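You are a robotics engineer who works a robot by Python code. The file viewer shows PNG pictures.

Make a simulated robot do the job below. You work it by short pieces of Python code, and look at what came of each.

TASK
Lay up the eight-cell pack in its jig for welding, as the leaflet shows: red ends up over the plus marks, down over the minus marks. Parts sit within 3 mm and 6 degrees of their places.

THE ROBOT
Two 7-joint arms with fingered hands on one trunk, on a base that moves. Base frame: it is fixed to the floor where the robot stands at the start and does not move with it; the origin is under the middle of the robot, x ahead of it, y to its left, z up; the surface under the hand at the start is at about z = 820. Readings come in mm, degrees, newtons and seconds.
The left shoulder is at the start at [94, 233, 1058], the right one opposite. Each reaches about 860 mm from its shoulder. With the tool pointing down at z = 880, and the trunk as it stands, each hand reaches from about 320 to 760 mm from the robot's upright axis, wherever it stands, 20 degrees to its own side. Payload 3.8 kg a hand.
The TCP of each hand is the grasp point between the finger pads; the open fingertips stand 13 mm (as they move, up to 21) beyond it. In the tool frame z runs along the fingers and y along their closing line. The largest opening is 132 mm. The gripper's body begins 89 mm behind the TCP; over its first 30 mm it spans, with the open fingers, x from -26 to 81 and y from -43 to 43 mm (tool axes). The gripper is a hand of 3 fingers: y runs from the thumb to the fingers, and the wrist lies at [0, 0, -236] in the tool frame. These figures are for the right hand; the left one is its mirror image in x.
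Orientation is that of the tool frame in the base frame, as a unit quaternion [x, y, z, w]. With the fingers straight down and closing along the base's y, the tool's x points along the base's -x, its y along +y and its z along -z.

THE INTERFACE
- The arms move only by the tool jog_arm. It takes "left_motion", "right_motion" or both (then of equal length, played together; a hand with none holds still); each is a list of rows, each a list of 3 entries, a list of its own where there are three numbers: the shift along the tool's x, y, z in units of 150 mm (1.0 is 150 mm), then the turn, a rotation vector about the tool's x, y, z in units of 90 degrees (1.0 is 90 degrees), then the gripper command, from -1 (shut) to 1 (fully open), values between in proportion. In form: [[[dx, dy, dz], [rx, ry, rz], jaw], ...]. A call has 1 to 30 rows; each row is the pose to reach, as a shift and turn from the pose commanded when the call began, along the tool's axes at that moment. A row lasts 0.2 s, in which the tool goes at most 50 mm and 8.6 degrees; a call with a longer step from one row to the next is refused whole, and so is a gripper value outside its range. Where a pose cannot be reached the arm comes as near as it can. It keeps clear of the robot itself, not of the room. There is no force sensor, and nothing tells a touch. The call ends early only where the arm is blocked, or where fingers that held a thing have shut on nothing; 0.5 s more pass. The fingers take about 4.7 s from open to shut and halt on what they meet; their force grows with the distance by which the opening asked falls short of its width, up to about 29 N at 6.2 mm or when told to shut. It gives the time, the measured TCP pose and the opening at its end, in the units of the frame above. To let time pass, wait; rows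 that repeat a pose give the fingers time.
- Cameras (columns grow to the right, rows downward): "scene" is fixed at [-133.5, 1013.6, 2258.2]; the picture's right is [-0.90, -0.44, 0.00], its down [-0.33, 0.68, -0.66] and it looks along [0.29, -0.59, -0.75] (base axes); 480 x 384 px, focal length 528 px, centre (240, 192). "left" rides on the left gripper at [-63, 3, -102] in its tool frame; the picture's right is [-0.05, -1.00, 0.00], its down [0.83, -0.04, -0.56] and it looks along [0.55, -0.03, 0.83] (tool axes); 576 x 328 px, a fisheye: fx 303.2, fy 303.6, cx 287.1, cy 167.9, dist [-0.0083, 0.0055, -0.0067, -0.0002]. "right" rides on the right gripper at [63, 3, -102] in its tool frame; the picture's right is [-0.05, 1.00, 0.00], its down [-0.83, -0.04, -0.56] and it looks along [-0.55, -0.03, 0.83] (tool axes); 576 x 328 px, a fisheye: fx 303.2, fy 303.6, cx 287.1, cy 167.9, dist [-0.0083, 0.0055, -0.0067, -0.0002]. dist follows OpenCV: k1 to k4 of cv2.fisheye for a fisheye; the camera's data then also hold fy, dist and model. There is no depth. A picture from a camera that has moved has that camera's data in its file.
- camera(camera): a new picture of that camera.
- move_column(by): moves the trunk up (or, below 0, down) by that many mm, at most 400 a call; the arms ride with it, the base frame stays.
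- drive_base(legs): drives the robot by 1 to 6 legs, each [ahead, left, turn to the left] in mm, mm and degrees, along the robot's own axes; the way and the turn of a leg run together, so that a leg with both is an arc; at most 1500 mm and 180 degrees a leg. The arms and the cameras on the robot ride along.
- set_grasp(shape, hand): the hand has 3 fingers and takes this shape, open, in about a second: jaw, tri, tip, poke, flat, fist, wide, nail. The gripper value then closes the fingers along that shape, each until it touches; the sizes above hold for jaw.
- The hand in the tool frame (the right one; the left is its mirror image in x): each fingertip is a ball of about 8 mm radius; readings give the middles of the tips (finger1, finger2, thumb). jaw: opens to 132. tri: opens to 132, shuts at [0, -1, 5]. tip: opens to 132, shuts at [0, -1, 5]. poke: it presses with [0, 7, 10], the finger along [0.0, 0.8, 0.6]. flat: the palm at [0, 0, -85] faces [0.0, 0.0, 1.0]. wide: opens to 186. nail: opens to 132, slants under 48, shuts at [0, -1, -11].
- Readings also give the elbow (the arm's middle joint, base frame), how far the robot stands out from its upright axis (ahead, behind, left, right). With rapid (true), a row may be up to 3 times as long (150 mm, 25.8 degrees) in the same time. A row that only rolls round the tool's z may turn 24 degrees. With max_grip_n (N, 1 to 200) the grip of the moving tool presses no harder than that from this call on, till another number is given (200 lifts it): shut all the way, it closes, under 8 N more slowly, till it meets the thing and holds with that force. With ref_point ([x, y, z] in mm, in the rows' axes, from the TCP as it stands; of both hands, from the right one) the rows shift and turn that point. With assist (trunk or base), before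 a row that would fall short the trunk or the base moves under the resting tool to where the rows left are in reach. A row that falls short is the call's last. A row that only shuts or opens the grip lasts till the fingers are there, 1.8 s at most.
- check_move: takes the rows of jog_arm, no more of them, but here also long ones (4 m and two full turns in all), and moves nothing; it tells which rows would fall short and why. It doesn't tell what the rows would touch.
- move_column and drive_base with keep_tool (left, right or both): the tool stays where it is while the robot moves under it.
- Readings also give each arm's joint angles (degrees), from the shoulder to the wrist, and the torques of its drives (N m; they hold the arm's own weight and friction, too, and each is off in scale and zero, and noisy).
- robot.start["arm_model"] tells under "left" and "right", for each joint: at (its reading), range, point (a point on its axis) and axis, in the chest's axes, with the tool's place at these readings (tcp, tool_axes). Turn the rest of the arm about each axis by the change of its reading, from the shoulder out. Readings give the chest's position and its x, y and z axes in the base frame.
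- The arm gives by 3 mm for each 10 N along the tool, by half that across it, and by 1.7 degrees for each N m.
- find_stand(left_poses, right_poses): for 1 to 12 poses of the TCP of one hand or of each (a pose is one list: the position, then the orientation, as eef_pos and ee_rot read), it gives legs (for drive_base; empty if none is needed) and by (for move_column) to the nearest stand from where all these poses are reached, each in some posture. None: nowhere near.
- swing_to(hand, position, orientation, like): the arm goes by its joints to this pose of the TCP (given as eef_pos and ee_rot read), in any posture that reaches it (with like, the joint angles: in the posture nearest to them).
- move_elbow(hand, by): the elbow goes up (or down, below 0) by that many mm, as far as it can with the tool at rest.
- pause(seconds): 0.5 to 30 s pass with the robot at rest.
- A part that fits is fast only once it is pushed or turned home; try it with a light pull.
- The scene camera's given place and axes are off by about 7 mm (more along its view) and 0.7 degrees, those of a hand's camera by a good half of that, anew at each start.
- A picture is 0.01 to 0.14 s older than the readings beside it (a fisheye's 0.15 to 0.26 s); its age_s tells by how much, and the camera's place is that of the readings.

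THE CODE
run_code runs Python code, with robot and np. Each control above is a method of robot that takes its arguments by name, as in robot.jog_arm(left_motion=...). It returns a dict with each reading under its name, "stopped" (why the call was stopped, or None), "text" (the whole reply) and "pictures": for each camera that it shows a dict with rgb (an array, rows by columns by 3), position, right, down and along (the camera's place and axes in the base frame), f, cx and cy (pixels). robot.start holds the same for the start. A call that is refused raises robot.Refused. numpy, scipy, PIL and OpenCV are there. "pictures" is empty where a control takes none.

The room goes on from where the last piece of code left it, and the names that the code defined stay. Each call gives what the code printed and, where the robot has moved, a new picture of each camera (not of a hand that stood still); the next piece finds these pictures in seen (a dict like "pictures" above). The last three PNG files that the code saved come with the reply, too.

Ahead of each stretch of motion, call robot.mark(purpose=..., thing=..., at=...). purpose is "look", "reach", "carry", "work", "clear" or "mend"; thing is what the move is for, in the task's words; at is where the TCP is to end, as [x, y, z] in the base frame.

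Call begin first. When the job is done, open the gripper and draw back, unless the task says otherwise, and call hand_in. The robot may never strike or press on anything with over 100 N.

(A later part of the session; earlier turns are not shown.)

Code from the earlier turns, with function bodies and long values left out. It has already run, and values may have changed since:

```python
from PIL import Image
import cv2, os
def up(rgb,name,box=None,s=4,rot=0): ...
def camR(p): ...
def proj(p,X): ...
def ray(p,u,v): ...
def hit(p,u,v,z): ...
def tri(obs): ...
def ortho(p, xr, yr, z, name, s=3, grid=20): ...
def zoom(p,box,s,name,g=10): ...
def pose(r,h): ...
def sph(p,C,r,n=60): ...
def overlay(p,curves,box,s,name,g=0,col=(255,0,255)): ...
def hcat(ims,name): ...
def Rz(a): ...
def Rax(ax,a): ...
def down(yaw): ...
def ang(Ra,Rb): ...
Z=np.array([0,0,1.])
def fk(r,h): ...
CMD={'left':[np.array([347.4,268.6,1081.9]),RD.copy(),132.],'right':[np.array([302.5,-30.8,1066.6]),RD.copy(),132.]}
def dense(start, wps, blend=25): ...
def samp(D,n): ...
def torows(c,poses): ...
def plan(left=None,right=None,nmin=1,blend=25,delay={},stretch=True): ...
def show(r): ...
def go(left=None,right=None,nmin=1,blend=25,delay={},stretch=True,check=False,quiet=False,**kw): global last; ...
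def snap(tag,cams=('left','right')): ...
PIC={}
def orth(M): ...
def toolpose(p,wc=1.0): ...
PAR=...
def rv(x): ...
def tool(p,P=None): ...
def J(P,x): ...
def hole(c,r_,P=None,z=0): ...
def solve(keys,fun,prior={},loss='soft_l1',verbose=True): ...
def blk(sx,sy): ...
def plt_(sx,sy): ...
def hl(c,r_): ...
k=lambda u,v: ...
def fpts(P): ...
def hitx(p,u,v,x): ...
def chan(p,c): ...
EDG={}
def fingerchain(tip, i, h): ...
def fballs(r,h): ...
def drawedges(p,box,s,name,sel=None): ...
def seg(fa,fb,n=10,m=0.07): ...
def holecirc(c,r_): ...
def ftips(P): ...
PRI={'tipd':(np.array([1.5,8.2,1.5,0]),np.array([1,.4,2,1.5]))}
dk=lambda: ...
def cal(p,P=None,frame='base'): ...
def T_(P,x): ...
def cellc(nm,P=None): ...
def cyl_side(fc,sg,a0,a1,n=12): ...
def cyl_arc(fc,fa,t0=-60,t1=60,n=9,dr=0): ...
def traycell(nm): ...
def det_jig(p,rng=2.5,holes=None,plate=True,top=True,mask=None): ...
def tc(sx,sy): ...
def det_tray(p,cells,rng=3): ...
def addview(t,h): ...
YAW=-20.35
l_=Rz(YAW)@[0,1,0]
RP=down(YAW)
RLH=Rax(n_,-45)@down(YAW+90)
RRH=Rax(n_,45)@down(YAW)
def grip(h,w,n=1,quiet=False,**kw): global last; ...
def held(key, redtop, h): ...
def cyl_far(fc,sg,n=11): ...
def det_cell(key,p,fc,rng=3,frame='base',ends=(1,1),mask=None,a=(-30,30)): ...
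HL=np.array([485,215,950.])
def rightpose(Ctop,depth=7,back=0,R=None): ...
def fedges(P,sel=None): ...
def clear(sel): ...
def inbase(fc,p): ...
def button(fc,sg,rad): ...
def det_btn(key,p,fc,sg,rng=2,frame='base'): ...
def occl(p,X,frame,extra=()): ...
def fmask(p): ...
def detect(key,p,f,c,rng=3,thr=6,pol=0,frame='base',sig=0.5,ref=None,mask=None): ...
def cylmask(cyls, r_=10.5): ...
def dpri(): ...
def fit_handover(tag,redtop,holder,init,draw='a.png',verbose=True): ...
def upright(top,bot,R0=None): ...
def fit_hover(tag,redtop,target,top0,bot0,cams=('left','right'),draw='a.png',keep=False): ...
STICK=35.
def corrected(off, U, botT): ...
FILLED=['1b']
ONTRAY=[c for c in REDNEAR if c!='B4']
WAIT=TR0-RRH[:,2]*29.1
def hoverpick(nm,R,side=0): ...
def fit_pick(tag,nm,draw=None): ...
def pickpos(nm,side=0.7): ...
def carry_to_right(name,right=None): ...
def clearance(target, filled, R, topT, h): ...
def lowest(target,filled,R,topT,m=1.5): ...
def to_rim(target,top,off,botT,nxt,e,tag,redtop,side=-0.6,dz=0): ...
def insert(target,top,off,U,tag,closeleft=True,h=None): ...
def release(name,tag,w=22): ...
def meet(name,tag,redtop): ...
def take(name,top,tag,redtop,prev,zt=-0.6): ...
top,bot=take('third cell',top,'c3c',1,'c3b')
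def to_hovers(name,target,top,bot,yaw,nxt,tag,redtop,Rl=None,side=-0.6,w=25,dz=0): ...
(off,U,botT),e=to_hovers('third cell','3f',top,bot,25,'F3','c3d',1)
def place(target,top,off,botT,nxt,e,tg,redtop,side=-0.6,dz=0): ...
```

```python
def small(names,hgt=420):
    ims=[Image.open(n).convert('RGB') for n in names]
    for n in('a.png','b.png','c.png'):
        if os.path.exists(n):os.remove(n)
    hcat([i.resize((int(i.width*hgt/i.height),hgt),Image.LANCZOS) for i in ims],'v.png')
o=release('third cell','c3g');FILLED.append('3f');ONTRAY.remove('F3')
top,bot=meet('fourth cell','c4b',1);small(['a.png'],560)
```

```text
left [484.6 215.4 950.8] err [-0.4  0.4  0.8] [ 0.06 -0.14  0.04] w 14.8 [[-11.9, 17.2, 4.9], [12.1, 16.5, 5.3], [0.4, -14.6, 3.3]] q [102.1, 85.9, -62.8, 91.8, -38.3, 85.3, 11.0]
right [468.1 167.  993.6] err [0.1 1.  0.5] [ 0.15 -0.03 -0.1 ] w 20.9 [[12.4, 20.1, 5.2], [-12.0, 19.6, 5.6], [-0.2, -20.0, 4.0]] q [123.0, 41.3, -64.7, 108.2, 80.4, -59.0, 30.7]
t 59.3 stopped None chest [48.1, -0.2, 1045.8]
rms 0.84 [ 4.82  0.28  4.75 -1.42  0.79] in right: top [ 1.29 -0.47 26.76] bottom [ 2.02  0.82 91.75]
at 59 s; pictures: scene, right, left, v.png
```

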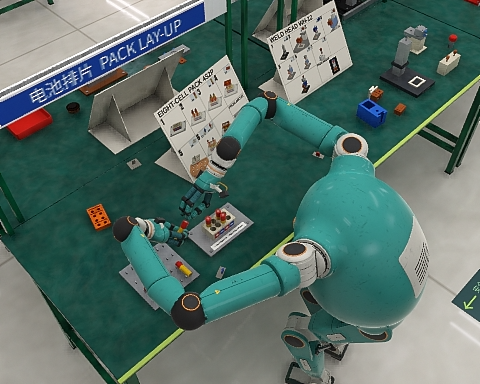

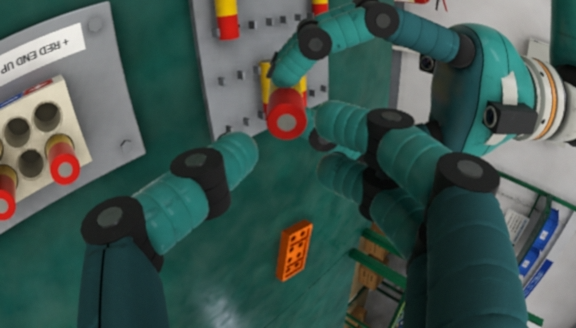

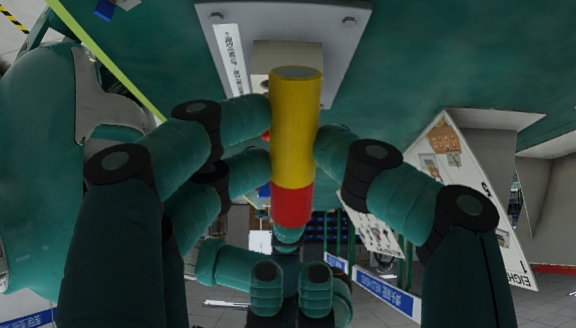

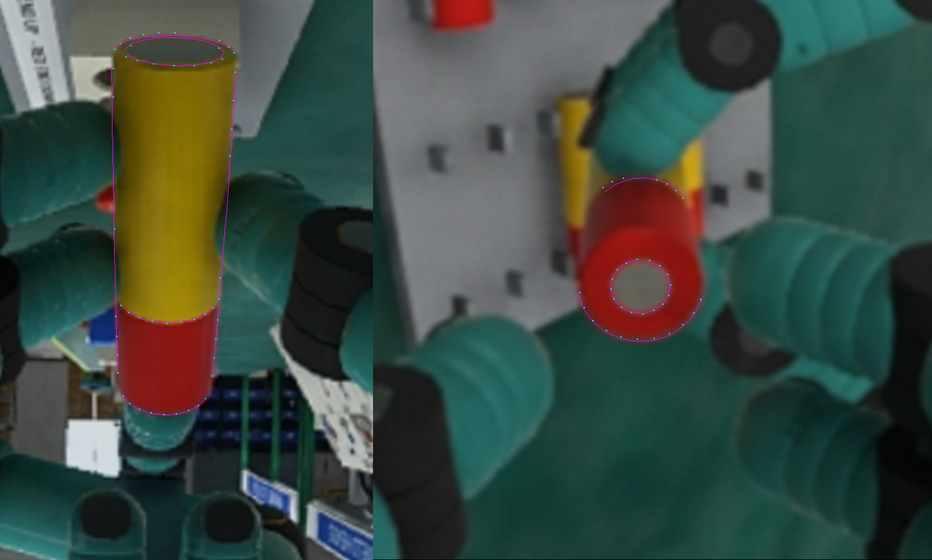

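```python
top,bot=take('fourth cell',top,'c4c','c4b'and 1,'c4b')
assert np.linalg.norm((bot-top)[:2])<7 and -6<top[2]<1
(off,U,botT),e=to_hovers('fourth cell','1f',top,bot,25,'B2','c4d',1);small(['c.png','a.png','b.png'])
```

```text
rms 0.84 [ 4.91  0.25  4.92 -1.46  0.72] in right: top [ 1.14  1.52 -0.85] bottom [ 1.9   2.73 64.13]
right width 10.4 [[11.7, 13.2, 4.9], [-12.0, 11.9, 5.2], [0.1, -13.5, 4.0]]
rms 0.9 [ 5.47  0.49  5.86 -1.52 -0.45] in right: top [ 1.28  2.22 -2.47] bottom [ 2.38  2.2  62.52]
left [576.3 312.1 871.5] err [ 1.3 -0.1  0.3] [ 0.21 -0.15 -0.04] w 25.9 [[-11.8, 21.3, 4.4], [12.1, 20.0, 5.0], [0.1, -20.8, 3.0]] q [104.9, 75.4, -63.9, 86.9, -85.7, 95.4, -74.0]
right [428.   98.6 933.7] err [-1.1 -0.6  1.2] [-0.13  0.11 -0.07] w 9.6 [[11.7, 13.2, 4.9], [-11.7, 10.9, 5.4], [-0.1, -13.6, 4.2]] q [133.7, 29.5, -74.2, 91.6, 103.9, -91.6, -2.6]
t 66.5 stopped None chest [48.2, -0.3, 1045.7]
('right',) rms 0.81 bottom-hole (n,l,z) [-0.   -1.82  5.79] tilt [0.85 0.72] in tool [ 3.99 -0.13 62.44] d [ 0.99 -1.21 -1.    0.37  0.62 -0.25]
pick B2 rms 0.82 own 0.71 true-cmd (n,l,z) [ 0.35  0.55 -1.12] rot [ 0.32 -0.05 -0.01]
at 66 s; pictures: scene, right, left, v.png
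```

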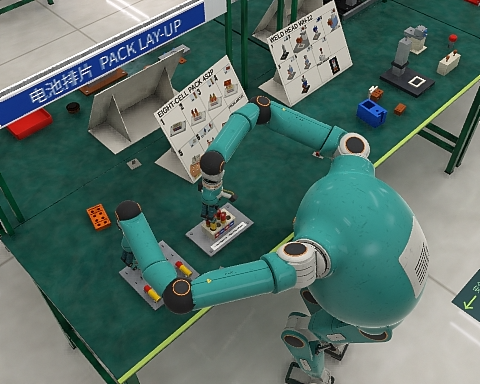

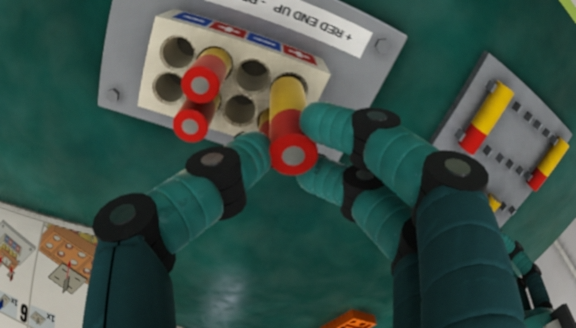

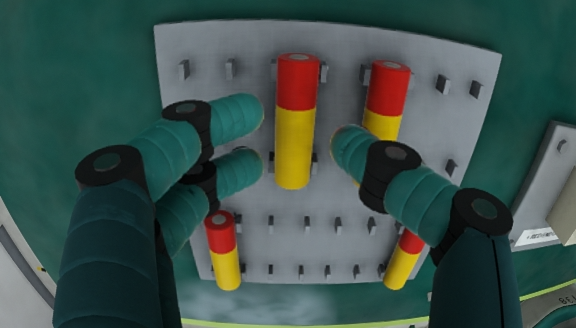

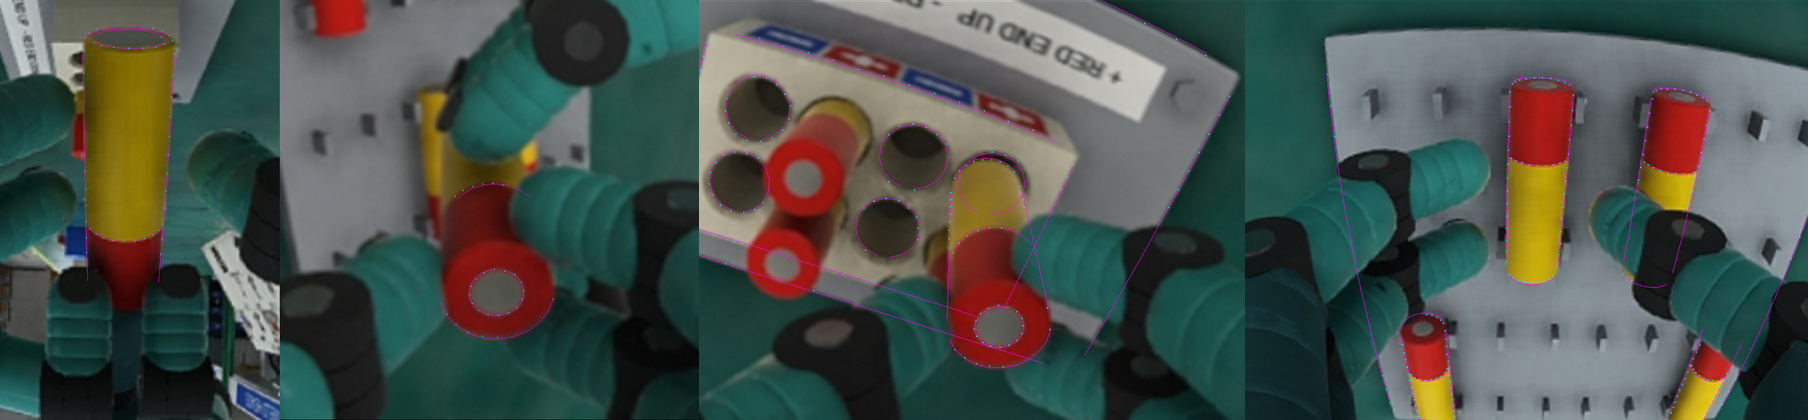

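```python
place('1f',top,off,botT,'B2',e,'c4',1);small(['a.png','c.png'])
```

```text
('right',) rms 0.88 bottom-hole (n,l,z) [-0.26 -0.61 -0.07] tilt [0.87 0.75] in tool [ 3.8  -0.19 62.59] d [ 0.36 -0.86 -0.93  0.44  0.8  -0.16]
pick B2 rms 1.01 own 0.91 true-cmd (n,l,z) [-0.79  0.19 -0.88] rot [0.24 0.01 0.11]
left [573.5 313.4 844.8] err [-1.   1.6  1. ] [ 0.11 -0.02 -0.04] w 15.8 [[-12.2, 15.9, 5.4], [12.1, 15.9, 4.5], [-0.1, -15.6, 2.9]] q [102.0, 75.3, -64.3, 88.2, -86.9, 92.5, -73.3]
right [428.6 100.9 897. ] err [-0.5 -0.  -1.7] [-0.26  0.22  0.16] w 9.6 [[11.7, 13.2, 4.9], [-11.7, 10.9, 5.4], [-0.1, -13.6, 4.2]] q [130.4, 28.6, -76.0, 93.0, 100.4, -89.0, -1.6]
t 69.1 stopped None chest [48.0, -0.2, 1045.7]
release height 0.7
at 69 s; pictures: scene, right, left, v.png
```

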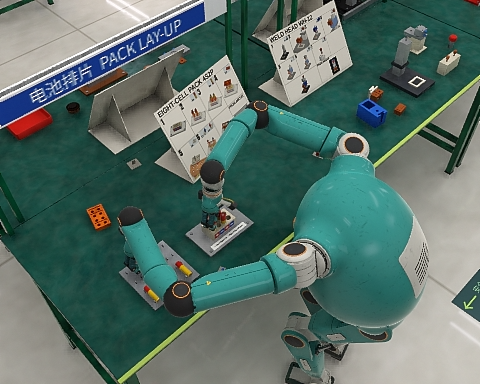

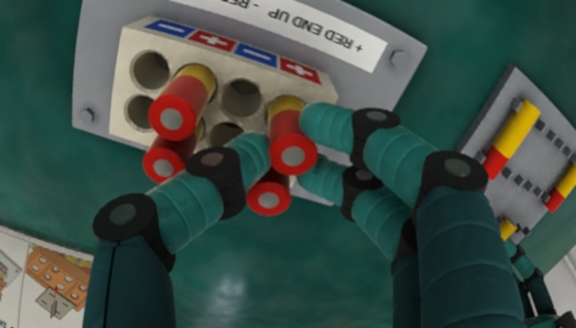

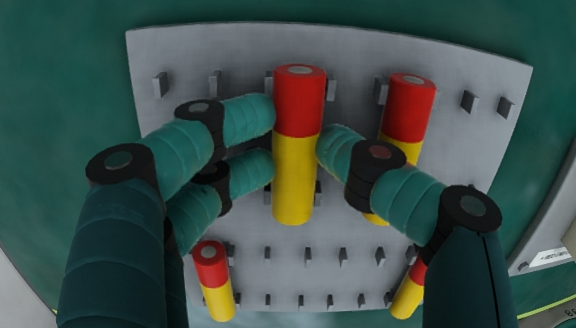

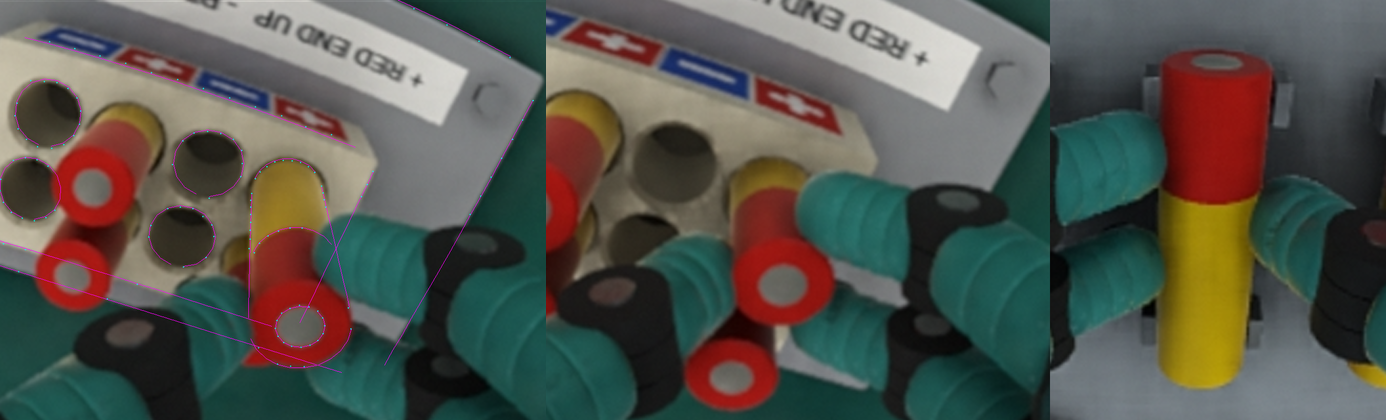

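```python
o=release('fourth cell','c4g');FILLED.append('1f');ONTRAY.remove('B2')
top,bot=meet('fifth cell','c5b',0);small(['a.png'],560)
```

```text
left [485.3 216.3 952. ] err [0.3 1.3 2. ] [ 0.25 -0.08  0.27] w 14.2 [[-11.9, 15.4, 5.3], [12.1, 15.9, 4.5], [-0.1, -15.0, 4.9]] q [99.1, 85.2, -58.9, 91.8, -39.7, 86.2, 12.3]
right [468.8 165.4 993.9] err [ 0.8 -0.6  0.8] [0.05 0.   0.15] w 21.9 [[11.7, 19.1, 5.3], [-12.5, 18.8, 4.2], [-0.3, -20.3, 3.7]] q [122.2, 41.5, -64.2, 108.2, 80.7, -59.2, 29.7]
t 73.7 stopped None chest [47.1, -1.0, 1047.9]
rms 1.09 [ 6.07 -1.21  8.09 -0.25 -0.86] in right: top [ 3.32  0.18 28.05] bottom [ 2.55  0.2  93.05]
at 74 s; pictures: scene, right, left, v.png
```

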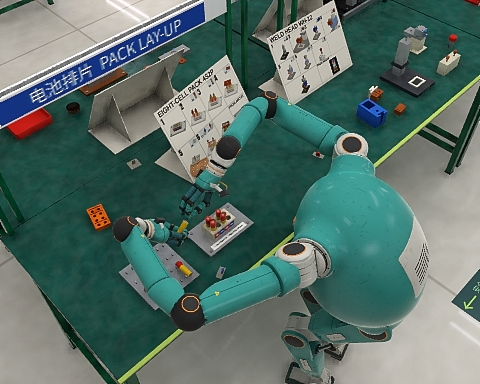

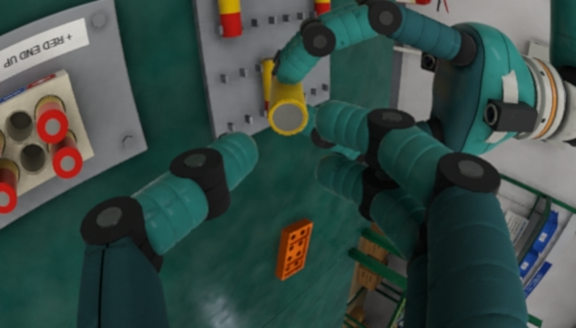

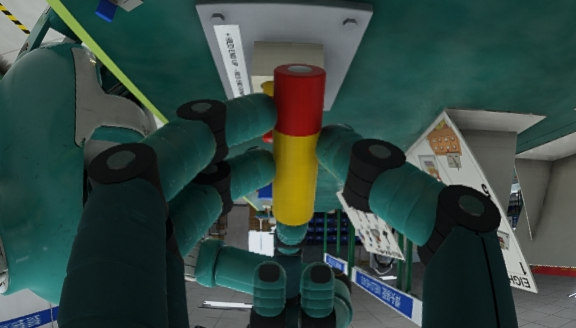

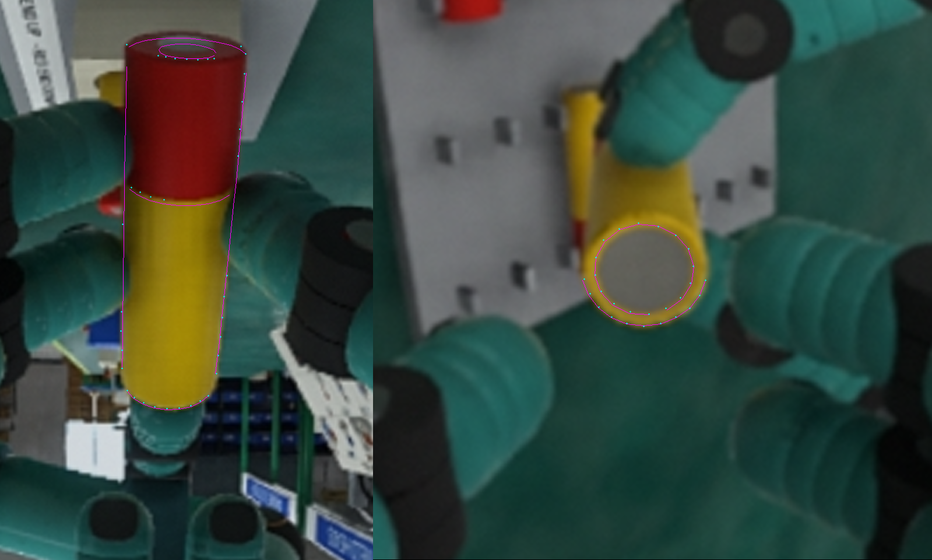

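```python
def fit_handover(tag,redtop,holder,init,draw='a.png',verbose=True):
    pl,pr=PIC[tag]['left'],PIC[tag]['right'];key='h_'+tag
    for h in('left','right'):addview(tag,h)
    dpri();PAR['d_'+tag+'left']=PAR['d_s5left'].copy();PAR['d_'+tag+'right']=PAR['d_s5right'].copy()
    pri=dict(PRI)
    for h in('left','right'):pri['d_'+tag+h]=(PAR['d_s5'+h].copy(),np.array([.7,.7,.7,.25,.25,.25]))
    PAR[key]=np.array(init,float);pri[key]=(PAR[key].copy(),np.array([3,2,2.,3,3]));fc=held(key,redtop,holder);fb=inbase(fc,PIC[tag][holder]);sg=1 if redtop else -1
    sel=lambda k:k[0]=='x'+tag
    for it,rng in enumerate([9,7,4,2.5,2]):
        clear(sel)
        det_cell(('x'+tag,'l'),pl,fb,rng,ends=(0,0) if it==0 else (1,1))
        if it>1:det_btn(('x'+tag,'l'),pl,fb,-sg,1.5)
        if it:
            det_btn(('x'+tag,'r'),pr,fb,sg,rng)
            detect(('x'+tag,'r','far'),pr,cyl_far(fb,sg),'RB',rng,6,-1,'base',0.6,lambda P:fb(P)[0])
        if it>1 and redtop: detect(('x'+tag,'r','ry'),pr,cyl_arc(fb,lambda P:P['cell'][2],-45,45),'G',rng,6,0,'base',0.6)
        s=solve([key,'d_'+tag+'left','d_'+tag+'right'],lambda P:fedges(P,sel),pri,verbose=False)
    t,R=tool(pr);C,A=fb(PAR);U=A*sg;top=(C+32.5*U-t)@R;bot=(C-32.5*U-t)@R
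    if verbose:print('rms',np.std(fedges(PAR,sel)).round(2),PAR[key].round(2),'in right: top',top.round(2),'bottom',bot.round(2))
    if draw:hcat([drawedges(pl,(220,50,380,290),4,None,sel),drawedges(pr,(200,30,380,210),5.33,None,sel)],draw)
    clear(sel);return top,bot
top,bot=fit_handover('c5b',0,'left',[5.5,-1.2,5.4,-1,-1]);small(['a.png'],560)
```

```text
rms 0.73 [ 4.38 -0.99  6.44 -0.48 -0.92] in right: top [ 3.11  0.17 28.52] bottom [ 2.53  0.17 93.52]
at 74 s; pictures: v.png
```

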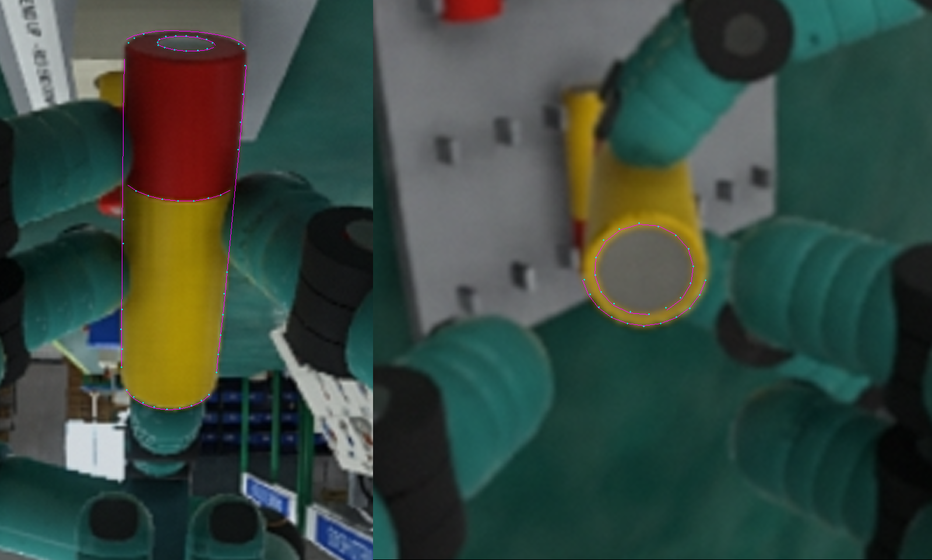

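```python
def to_hovers(name,target,top,bot,yaw,nxt,tag,redtop,Rl=None,side=-0.6,w=25,dz=0):
    botp=bot+[1.5,-2.0,0];RI=upright(top,botp,Rz(yaw)@RP);tI=hole(int(target[0]),target[1],z=5.5)-RI@botp+l_*0.9
    robot.mark(purpose='carry',thing=name+(', red end up, to a plus hole' if redtop else ', red end down, to a minus hole'),at=(tI-Z*(35 if redtop else 20)).tolist())
    wl=[(HL-RLH[:,2]*34,RLH,25,22)]
    if nxt is not None:
        if isinstance(nxt,str):
            Rl=RP if Rl is None else Rl;hp=pickpos(nxt,side)+Z*(28+dz);wl+=[(hp+Z*32,Rl,w),(hp,Rl,w,25)]
        else: wl+=nxt
    hi=tI+Z*52
    go(left=wl,right=[(hi,RI,0),(tI+Z*34,RI,0,25),(tI,RI,0,15)],delay={'right':2},blend=10)
    snap(tag);res=fit_hover(tag,redtop,target,top,botp,('right',))
    e=fit_pick(tag,nxt,'b.png')[0] if isinstance(nxt,str) else None
    return res,e
top,bot=take('fifth cell',top,'c5c',0,'c5b',zt=0.2)
assert np.linalg.norm((bot-top)[:2])<7 and -6<top[2]<1.2
(off,U,botT),e=to_hovers('fifth cell','2b',top,bot,0,'B3','c5d',0);small(['c.png','a.png','b.png'])
```

```text
rms 0.65 [ 4.4  -0.97  6.5  -0.45 -0.94] in right: top [-1.2   1.5   0.07] bottom [-1.72  1.38 65.06]
right width 7.3 [[12.4, 11.7, 5.0], [-12.7, 14.3, 6.2], [0.4, -13.0, 3.9]]
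rms 0.89 [ 3.84 -0.83  6.4  -1.09 -1.4 ] in right: top [-1.47  2.21  0.48] bottom [-1.28  1.76 65.48]
left [559.7 272.4 871.2] err [-0.7 -0.3  0. ] [ 0.    0.   -0.04] w 24.0 [[-12.2, 20.2, 6.0], [12.0, 20.5, 5.2], [-0.5, -21.4, 3.6]] q [104.8, 73.1, -62.6, 92.5, -85.9, 96.1, -66.1]
right [438.5  71.7 934.6] err [-0.6  0.2 -0.8] [-0.01  0.13 -0.04] w 8.0 [[12.3, 10.0, 4.6], [-12.7, 14.3, 6.2], [0.4, -13.0, 3.9]] q [132.4, 34.3, -74.1, 95.1, 103.8, -91.7, 21.1]
t 81.1 stopped None chest [47.1, -1.0, 1047.5]
('right',) rms 0.72 bottom-hole (n,l,z) [-1.28 -1.19  5.33] tilt [0.97 0.1 ] in tool [ 1.3  -0.74 64.49] d [ 0.19 -1.08 -1.2   0.35  0.11 -0.36]
pick B3 rms 0.8 own 0.77 true-cmd (n,l,z) [ 0.7  -0.34 -0.9 ] rot [ 0.32  0.09 -0.05]
at 81 s; pictures: scene, right, left, v.png
```

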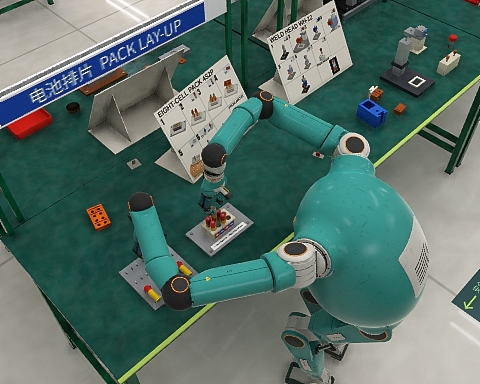

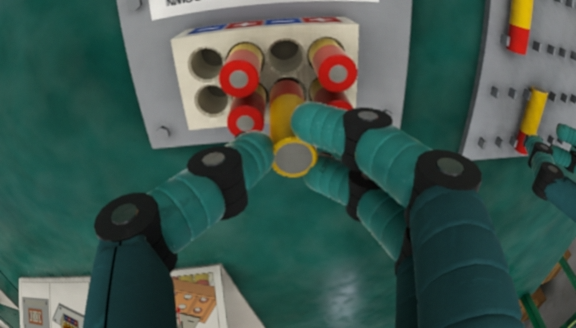

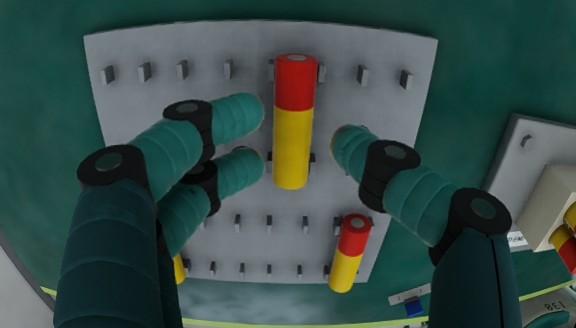

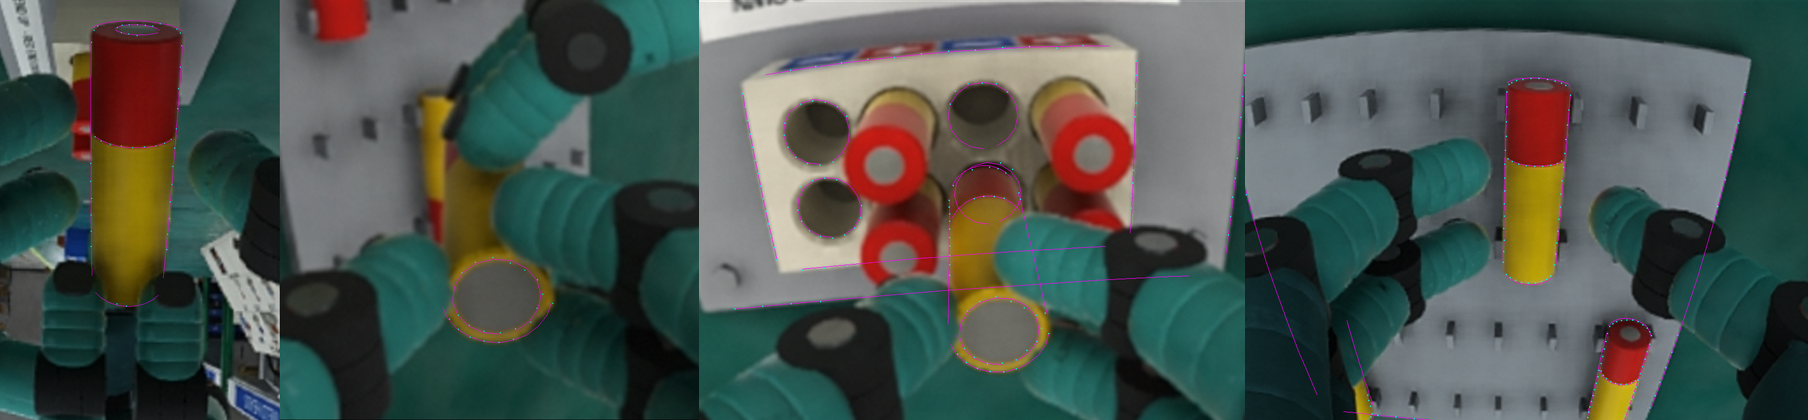

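```python
top=np.array([-1,2.2,-0.5])
place('2b',top,off,botT,'B3',e,'c5',0);small(['a.png','c.png'],520)
```

```text
('right',) rms 0.75 bottom-hole (n,l,z) [-0.23  0.69  1.19] tilt [0.78 0.29] in tool [ 1.26 -1.03 64.35] d [ 0.02 -0.75 -0.48  0.33  0.08 -0.36]
pick B3 rms 0.81 own 0.99 true-cmd (n,l,z) [ 0.48 -0.4   0.65] rot [ 0.13  0.1  -0.08]
left [558.  273.1 844. ] err [-1.9 -0.2  0.4] [ 0.02  0.11 -0.04] w 14.1 [[-11.3, 15.5, 4.7], [12.3, 15.0, 5.1], [0.3, -16.5, 3.8]] q [101.8, 72.9, -63.3, 93.4, -87.5, 93.1, -66.0]
right [439.7  70.1 916.2] err [-0.1 -1.4  0.6] [-0.14  0.04  0.07] w 8.0 [[12.3, 10.0, 4.6], [-12.7, 14.3, 6.2], [0.4, -13.0, 3.9]] q [130.4, 34.0, -75.1, 95.9, 101.8, -90.2, 21.4]
t 83.1 stopped None chest [46.9, -0.8, 1047.4]
release height 15.5
at 83 s; pictures: scene, right, left, v.png
```

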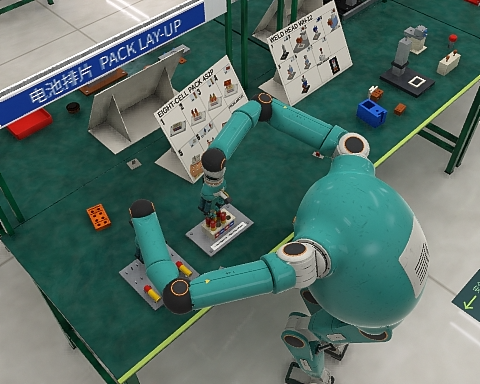

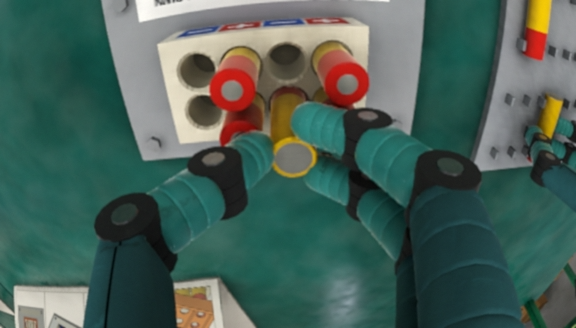

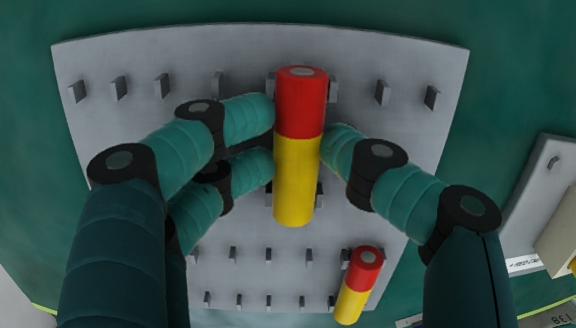

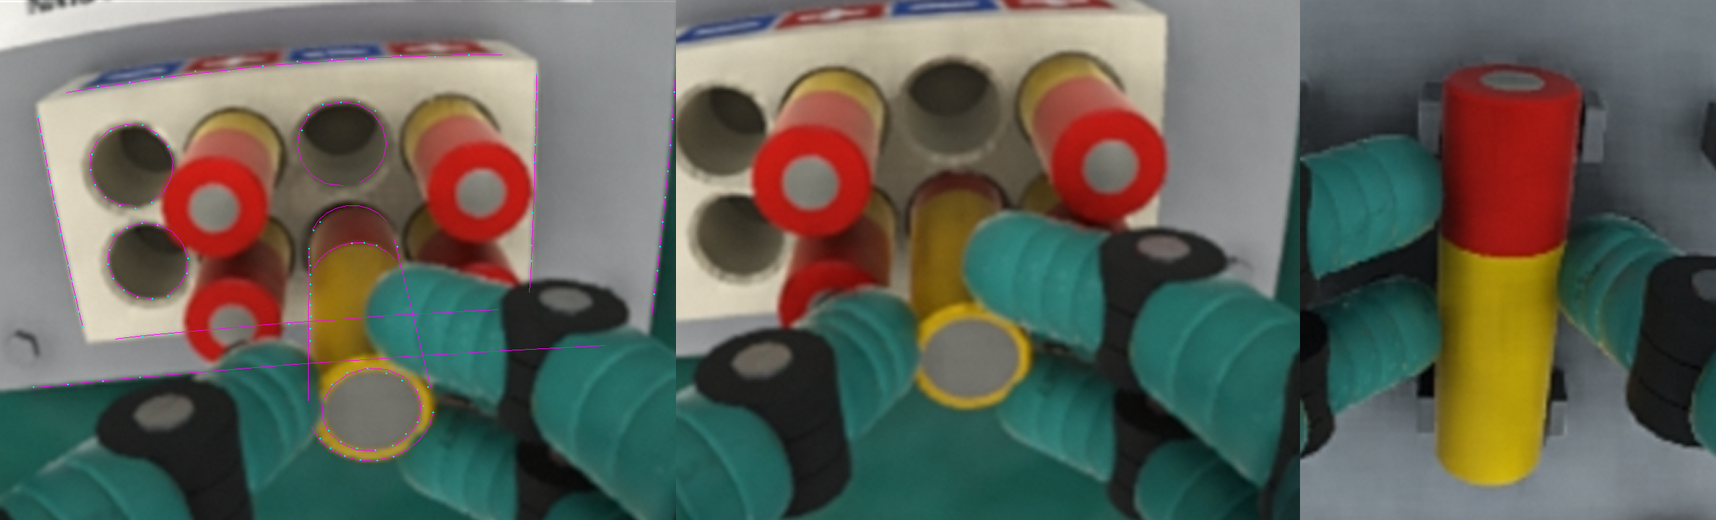

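```python
o=release('fifth cell','c5g');FILLED.append('2b');ONTRAY.remove('B3')
def tops(tag,h='right',draw='a.png',box=(140,10,420,210),which=None):
    p=PIC[tag][h];addview(tag,h);dpri();sel=lambda k:k[0]==tag;clear(sel)
    st=[(hole(int(f[0]),f[1],z=3),hole(int(f[0]),f[1],z=STICK-3)) for f in FILLED];emp=[f'{c}{r_}' for c in range(1,5) for r_ in 'fb' if f'{c}{r_}' not in FILLED]
    for rng in(4,2):det_jig(p,rng,emp,mask=cylmask(st));solve(['d_'+tag+h],lambda P:fedges(P,sel),PRI,verbose=False)
    for f in which or FILLED:
        red=f[0] in '13';sg=1 if red else -1;key='t_'+f;c0=hole(int(f[0]),f[1],z=STICK);PAR[key]=np.zeros(3)
        fb=lambda P,key=key,c0=c0,sg=sg:(c0+P[key]-Z*32.5,Z*sg);s2=lambda k:k[:2]==(tag,f)
        for rng in(3,1.5):
            det_btn((tag,f),p,fb,sg,rng)
            if not any(s2(k) for k in EDG):break
            solve([key],lambda P:fedges(P,s2),{key:(np.zeros(3),np.array([.8,.8,5]))},verbose=False)
        print(f,(PAR[key]@Rz(YAW)).round(1),sum(e['ok'].sum() for k,e in EDG.items() if s2(k)))
    drawedges(p,box,3,draw,sel);clear(sel)
tops('c5g')
```

```text
1b [0. 0. 0.] 0
3b [0. 0. 0.] 0
3f [ 0.5 -0.1 -0.2] 16
1f [ 1.2  0.  -0.4] 16
2b [ 0.5  0.1 -0.3] 16
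at 84 s; pictures: scene, right, a.png
```

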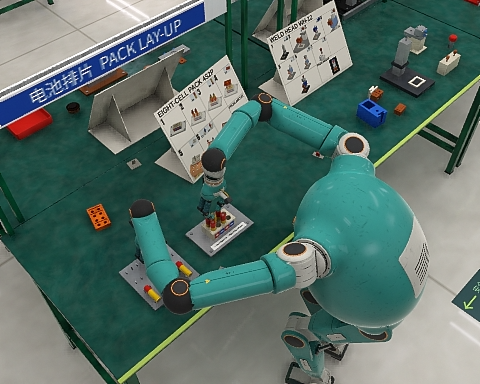

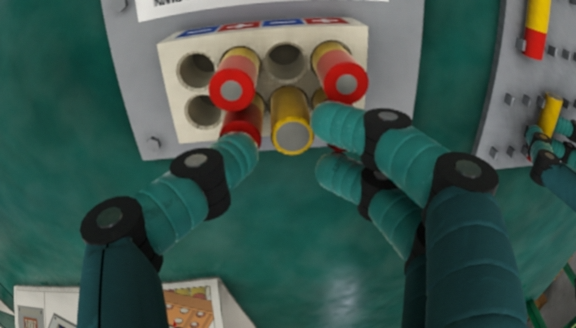

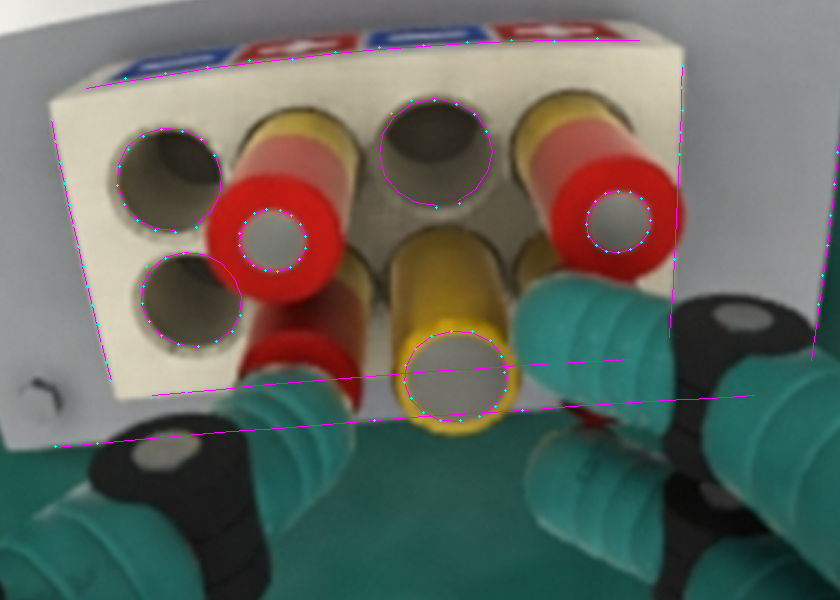

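```python
def meet(name,tag,redtop):
    tr,Rr_=CMD['right'][:2]
    carry_to_right(name,right=[(tr+Z*22,Rr_,22,25),(WAIT,RRH,22)])
    snap(tag);return fit_handover(tag,redtop,'left',[5.5,-1,5.6,-.8,-1])
def take(name,top,tag,redtop,prev,zt=-0.4):
    sh=top-np.array([0.5,1.5,zt]);sh[0]*=0.65;assert np.abs(sh[:2]).max()<8 and 20<sh[2]<36
    t0=CMD['right'][0];t=t0+RRH@sh
    robot.mark(purpose='reach',thing='top end of the '+name,at=t.tolist())
    go(right=[(t0+RRH@np.r_[sh[:2],sh[2]-15],RRH,22,14),(t,RRH,22,14)],quiet=True,blend=6)
    snap(tag+'0');tp,bt=fit_handover(tag+'0',redtop,'left',PAR['h_'+prev],draw='b.png')
    assert abs(tp[0]-.5)<2.2 and abs(tp[1]-1.8)<2.5 and -5.5<tp[2]<1.6,'not centred'
    r=grip('right',0,quiet=True);print('right width',r['right_grip_width'],r['right_fingertips'])
    assert 5.5<r['right_grip_width']<15
    r=grip('left',25,quiet=True)
    snap(tag);return fit_handover(tag,redtop,'left',PAR['h_'+prev],draw='c.png')
WAIT=WAIT+RRH@np.array([1.0,-1.2,0])
top,bot=meet('sixth cell','c6b',0);small(['a.png'],480)
```

```text
left [485.9 215.7 950.3] err [0.9 0.7 0.3] [-0.02  0.05  0.23] w 12.9 [[-11.7, 14.3, 5.6], [12.3, 15.0, 5.1], [0.2, -15.9, 4.6]] q [99.0, 84.9, -58.5, 91.2, -39.8, 86.5, 12.2]
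right [466.4 165.  994.5] err [-0.3 -0.5  2.2] [ 0.02 -0.16 -0.04] w 21.6 [[12.0, 17.9, 5.0], [-11.9, 18.4, 5.1], [0.1, -20.7, 4.6]] q [123.1, 41.7, -65.1, 108.4, 80.7, -58.7, 30.4]
t 87.7 stopped None chest [47.2, -0.4, 1047.6]
rms 0.64 [ 4.71 -1.37  5.34  0.63 -1.49] in right: top [-0.22  1.55 28.38] bottom [-1.88  0.7  93.35]
at 88 s; pictures: scene, right, left, v.png
```

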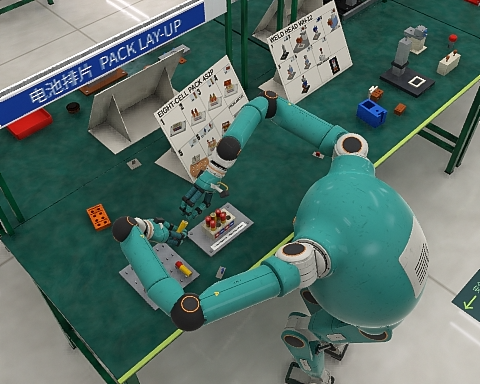

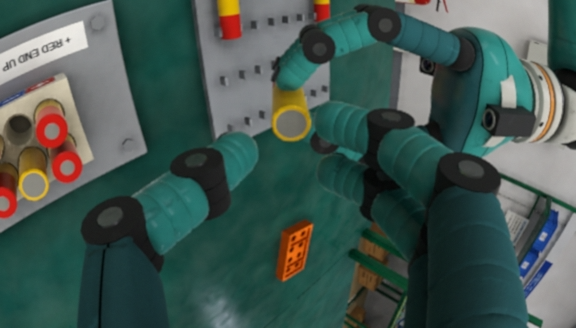

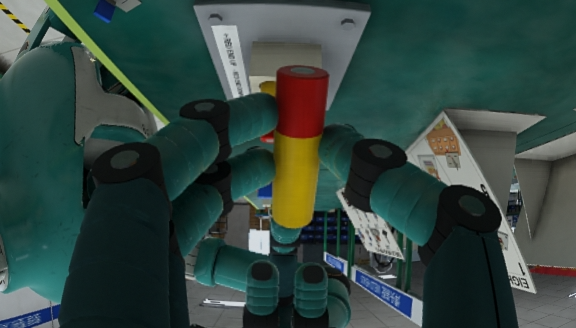

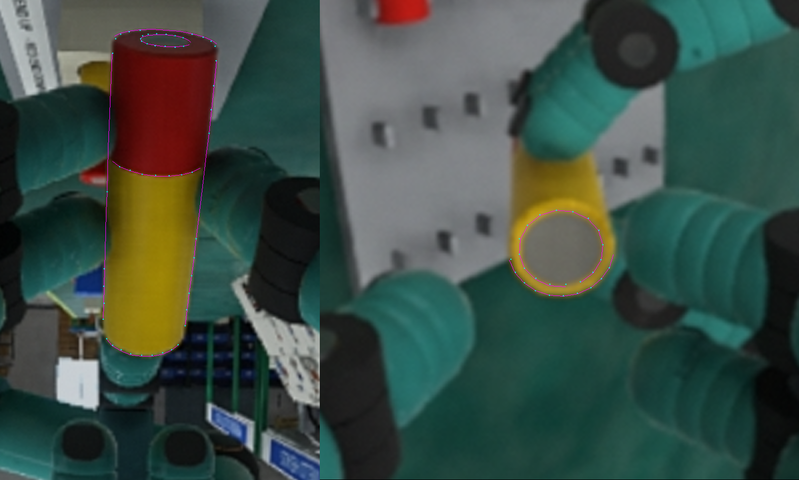

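```python
top,bot=take('sixth cell',top,'c6c',0,'c6b')
assert np.linalg.norm((bot-top)[:2])<7 and -6<top[2]<1.2
(off,U,botT),e=to_hovers('sixth cell','2f',top,bot,0,'F1','c6d',0);small(['c.png','a.png','b.png'])
```

```text
rms 0.6 [ 4.71 -1.36  5.35  0.7  -1.53] in right: top [-1.04  0.99 -0.98] bottom [-2.83  0.09 63.99]
right width 7.3 [[12.3, 9.8, 4.8], [-12.0, 14.1, 5.1], [-0.5, -13.3, 4.4]]
rms 0.81 [ 4.51 -1.24  5.49 -0.17 -3.12] in right: top [-1.91  1.9  -0.33] bottom [-2.65 -0.75 64.61]
left [498.8 385.4 871.6] err [-0.5  0.2  0.4] [ 0.21 -0.15 -0.04] w 24.0 [[-12.1, 20.7, 5.9], [12.8, 19.7, 4.9], [0.0, -21.1, 4.4]] q [93.2, 93.4, -56.5, 101.8, -81.3, 92.0, -77.2]
right [417.1  79.6 935.8] err [-0.5 -0.2  1.2] [-0.02  0.02 -0.18] w 7.1 [[11.3, 10.3, 4.8], [-12.0, 14.1, 5.1], [-0.5, -12.9, 3.9]] q [132.9, 34.6, -73.8, 99.1, 104.5, -89.0, 25.0]
t 94.9 stopped None chest [47.1, -0.4, 1047.5]
('right',) rms 0.88 bottom-hole (n,l,z) [1.22 0.49 6.2 ] tilt [ 0.18 -0.43] in tool [-1.06 -2.24 63.43] d [ 2.4  -1.5  -1.44  0.41  0.6  -0.65]
pick F1 rms 0.88 own 0.74 true-cmd (n,l,z) [0.49 1.57 0.11] rot [ 0.83 -0.14 -0.04]
at 95 s; pictures: scene, right, left, v.png
```

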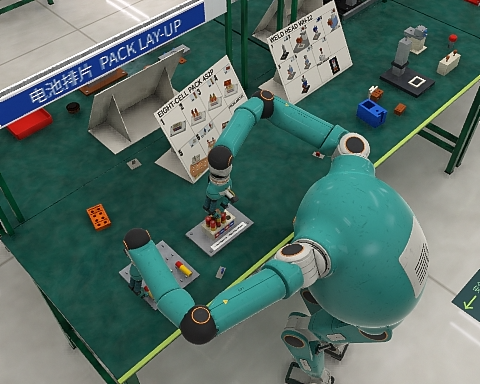

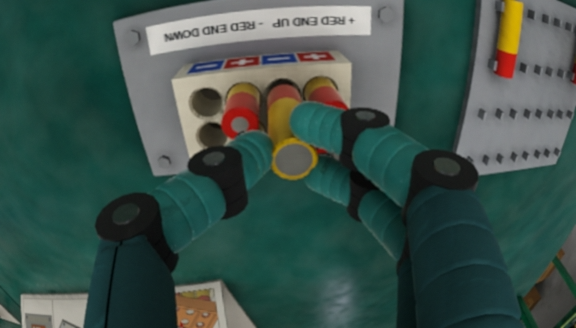

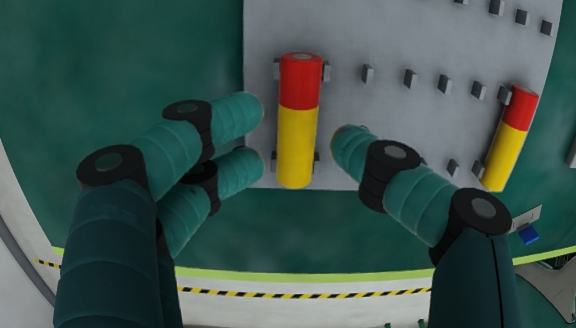

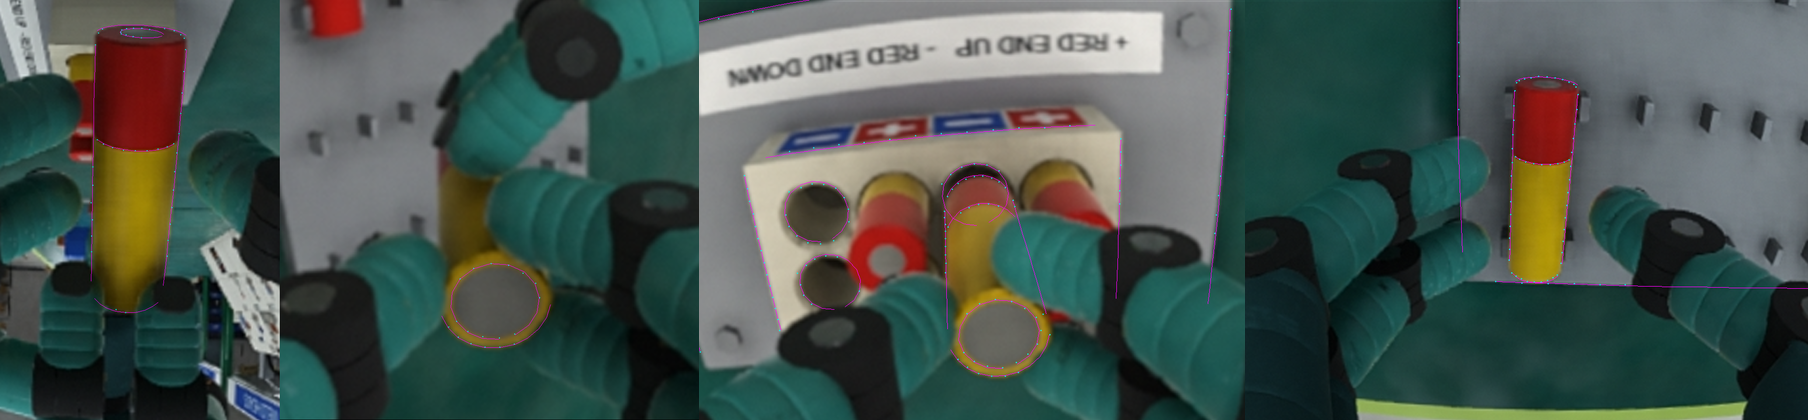

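```python
top=np.array([-1.4,2,-1.4])
place('2f',top,off,botT,'F1',e,'c6',0);small(['a.png','c.png'],480)
```

```text
('right',) rms 0.89 bottom-hole (n,l,z) [ 1.5  -0.02  0.94] tilt [ 0.07 -0.34] in tool [-0.99 -2.25 62.95] d [ 2.05 -1.52 -1.39  0.44  0.6  -0.74]
pick F1 rms 0.88 own 0.62 true-cmd (n,l,z) [0.63 1.17 1.54] rot [ 0.81 -0.31  0.11]
left [499.9 385.7 843.8] err [1.6 1.8 0.7] [ 0.09 -0.13  0.2 ] w 13.9 [[-11.9, 16.0, 5.1], [12.2, 15.2, 4.7], [0.9, -15.0, 4.3]] q [90.2, 92.8, -57.4, 102.7, -83.0, 88.4, -76.6]
right [415.3  81.1 916.3] err [0.2 0.5 0.2] [-0.13  0.04 -0.18] w 7.1 [[11.3, 10.3, 4.8], [-12.0, 14.1, 5.1], [-0.5, -12.9, 3.9]] q [131.3, 34.2, -74.8, 100.2, 102.6, -87.6, 25.8]
t 97.0 stopped None chest [47.2, -0.2, 1047.5]
release height 17.5
at 97 s; pictures: scene, right, left, v.png
```

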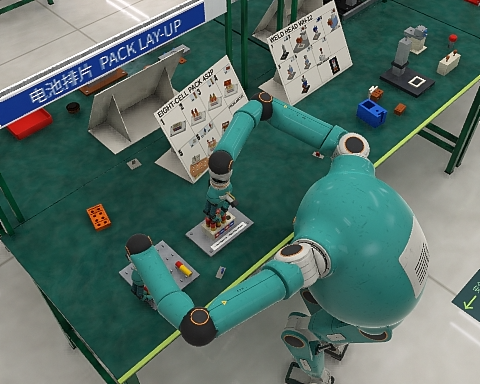

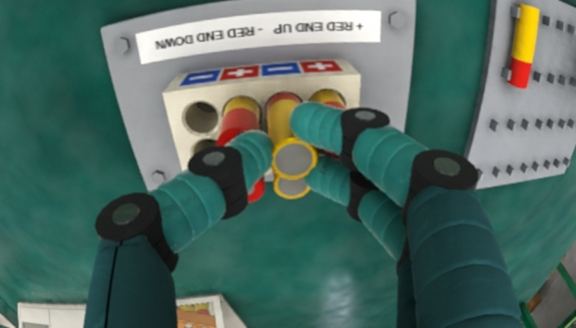

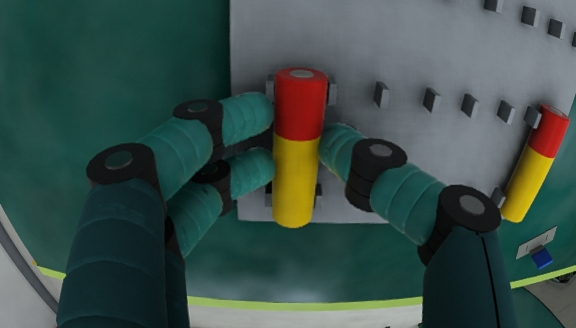

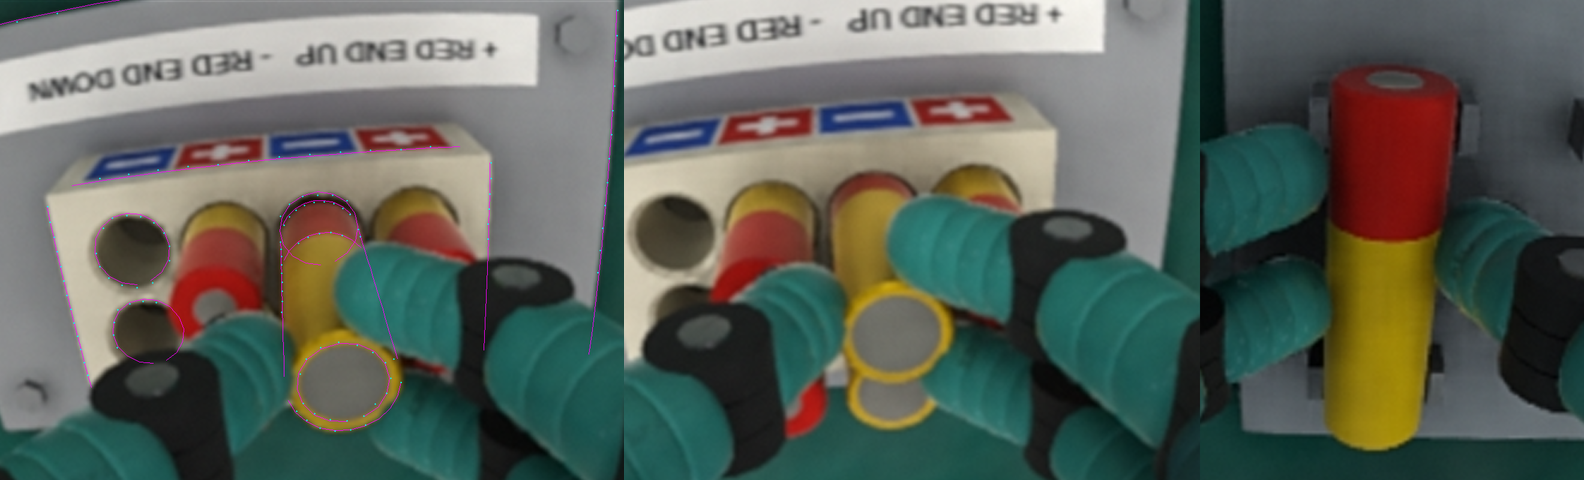

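```python
o=release('sixth cell','c6g');FILLED.append('2f');ONTRAY.remove('F1')
tops('c6g',draw='b.png',which=['2f','2b']);assert abs(PAR['t_2f'][2])<3 and np.any(PAR['t_2f'])
top,bot=meet('seventh cell','c7b',0);small(['b.png','a.png'],450)
```

```text
2f [0.5 0.  3. ] 15
2b [ 0.9 -0.1  0.3] 16
left [485.5 215.7 951.1] err [0.5 0.7 1.1] [0.17 0.04 0.3 ] w 13.8 [[-12.0, 15.0, 4.8], [12.2, 15.2, 4.7], [0.9, -15.0, 4.3]] q [98.4, 84.9, -57.7, 91.4, -40.1, 86.7, 12.5]
right [465.2 164.8 992.3] err [-1.5 -0.7  0. ] [ 0.04 -0.06  0.  ] w 20.4 [[11.9, 19.1, 5.7], [-12.6, 18.8, 4.3], [-0.5, -21.9, 5.3]] q [123.4, 41.8, -65.6, 108.6, 80.8, -58.2, 30.8]
t 101.5 stopped None chest [47.2, -0.5, 1047.9]
rms 0.79 [ 5.8  -1.2   5.9   0.29 -1.73] in right: top [-0.4   2.45 26.65] bottom [-1.71  1.52 91.63]
at 102 s; pictures: scene, right, left, v.png
```

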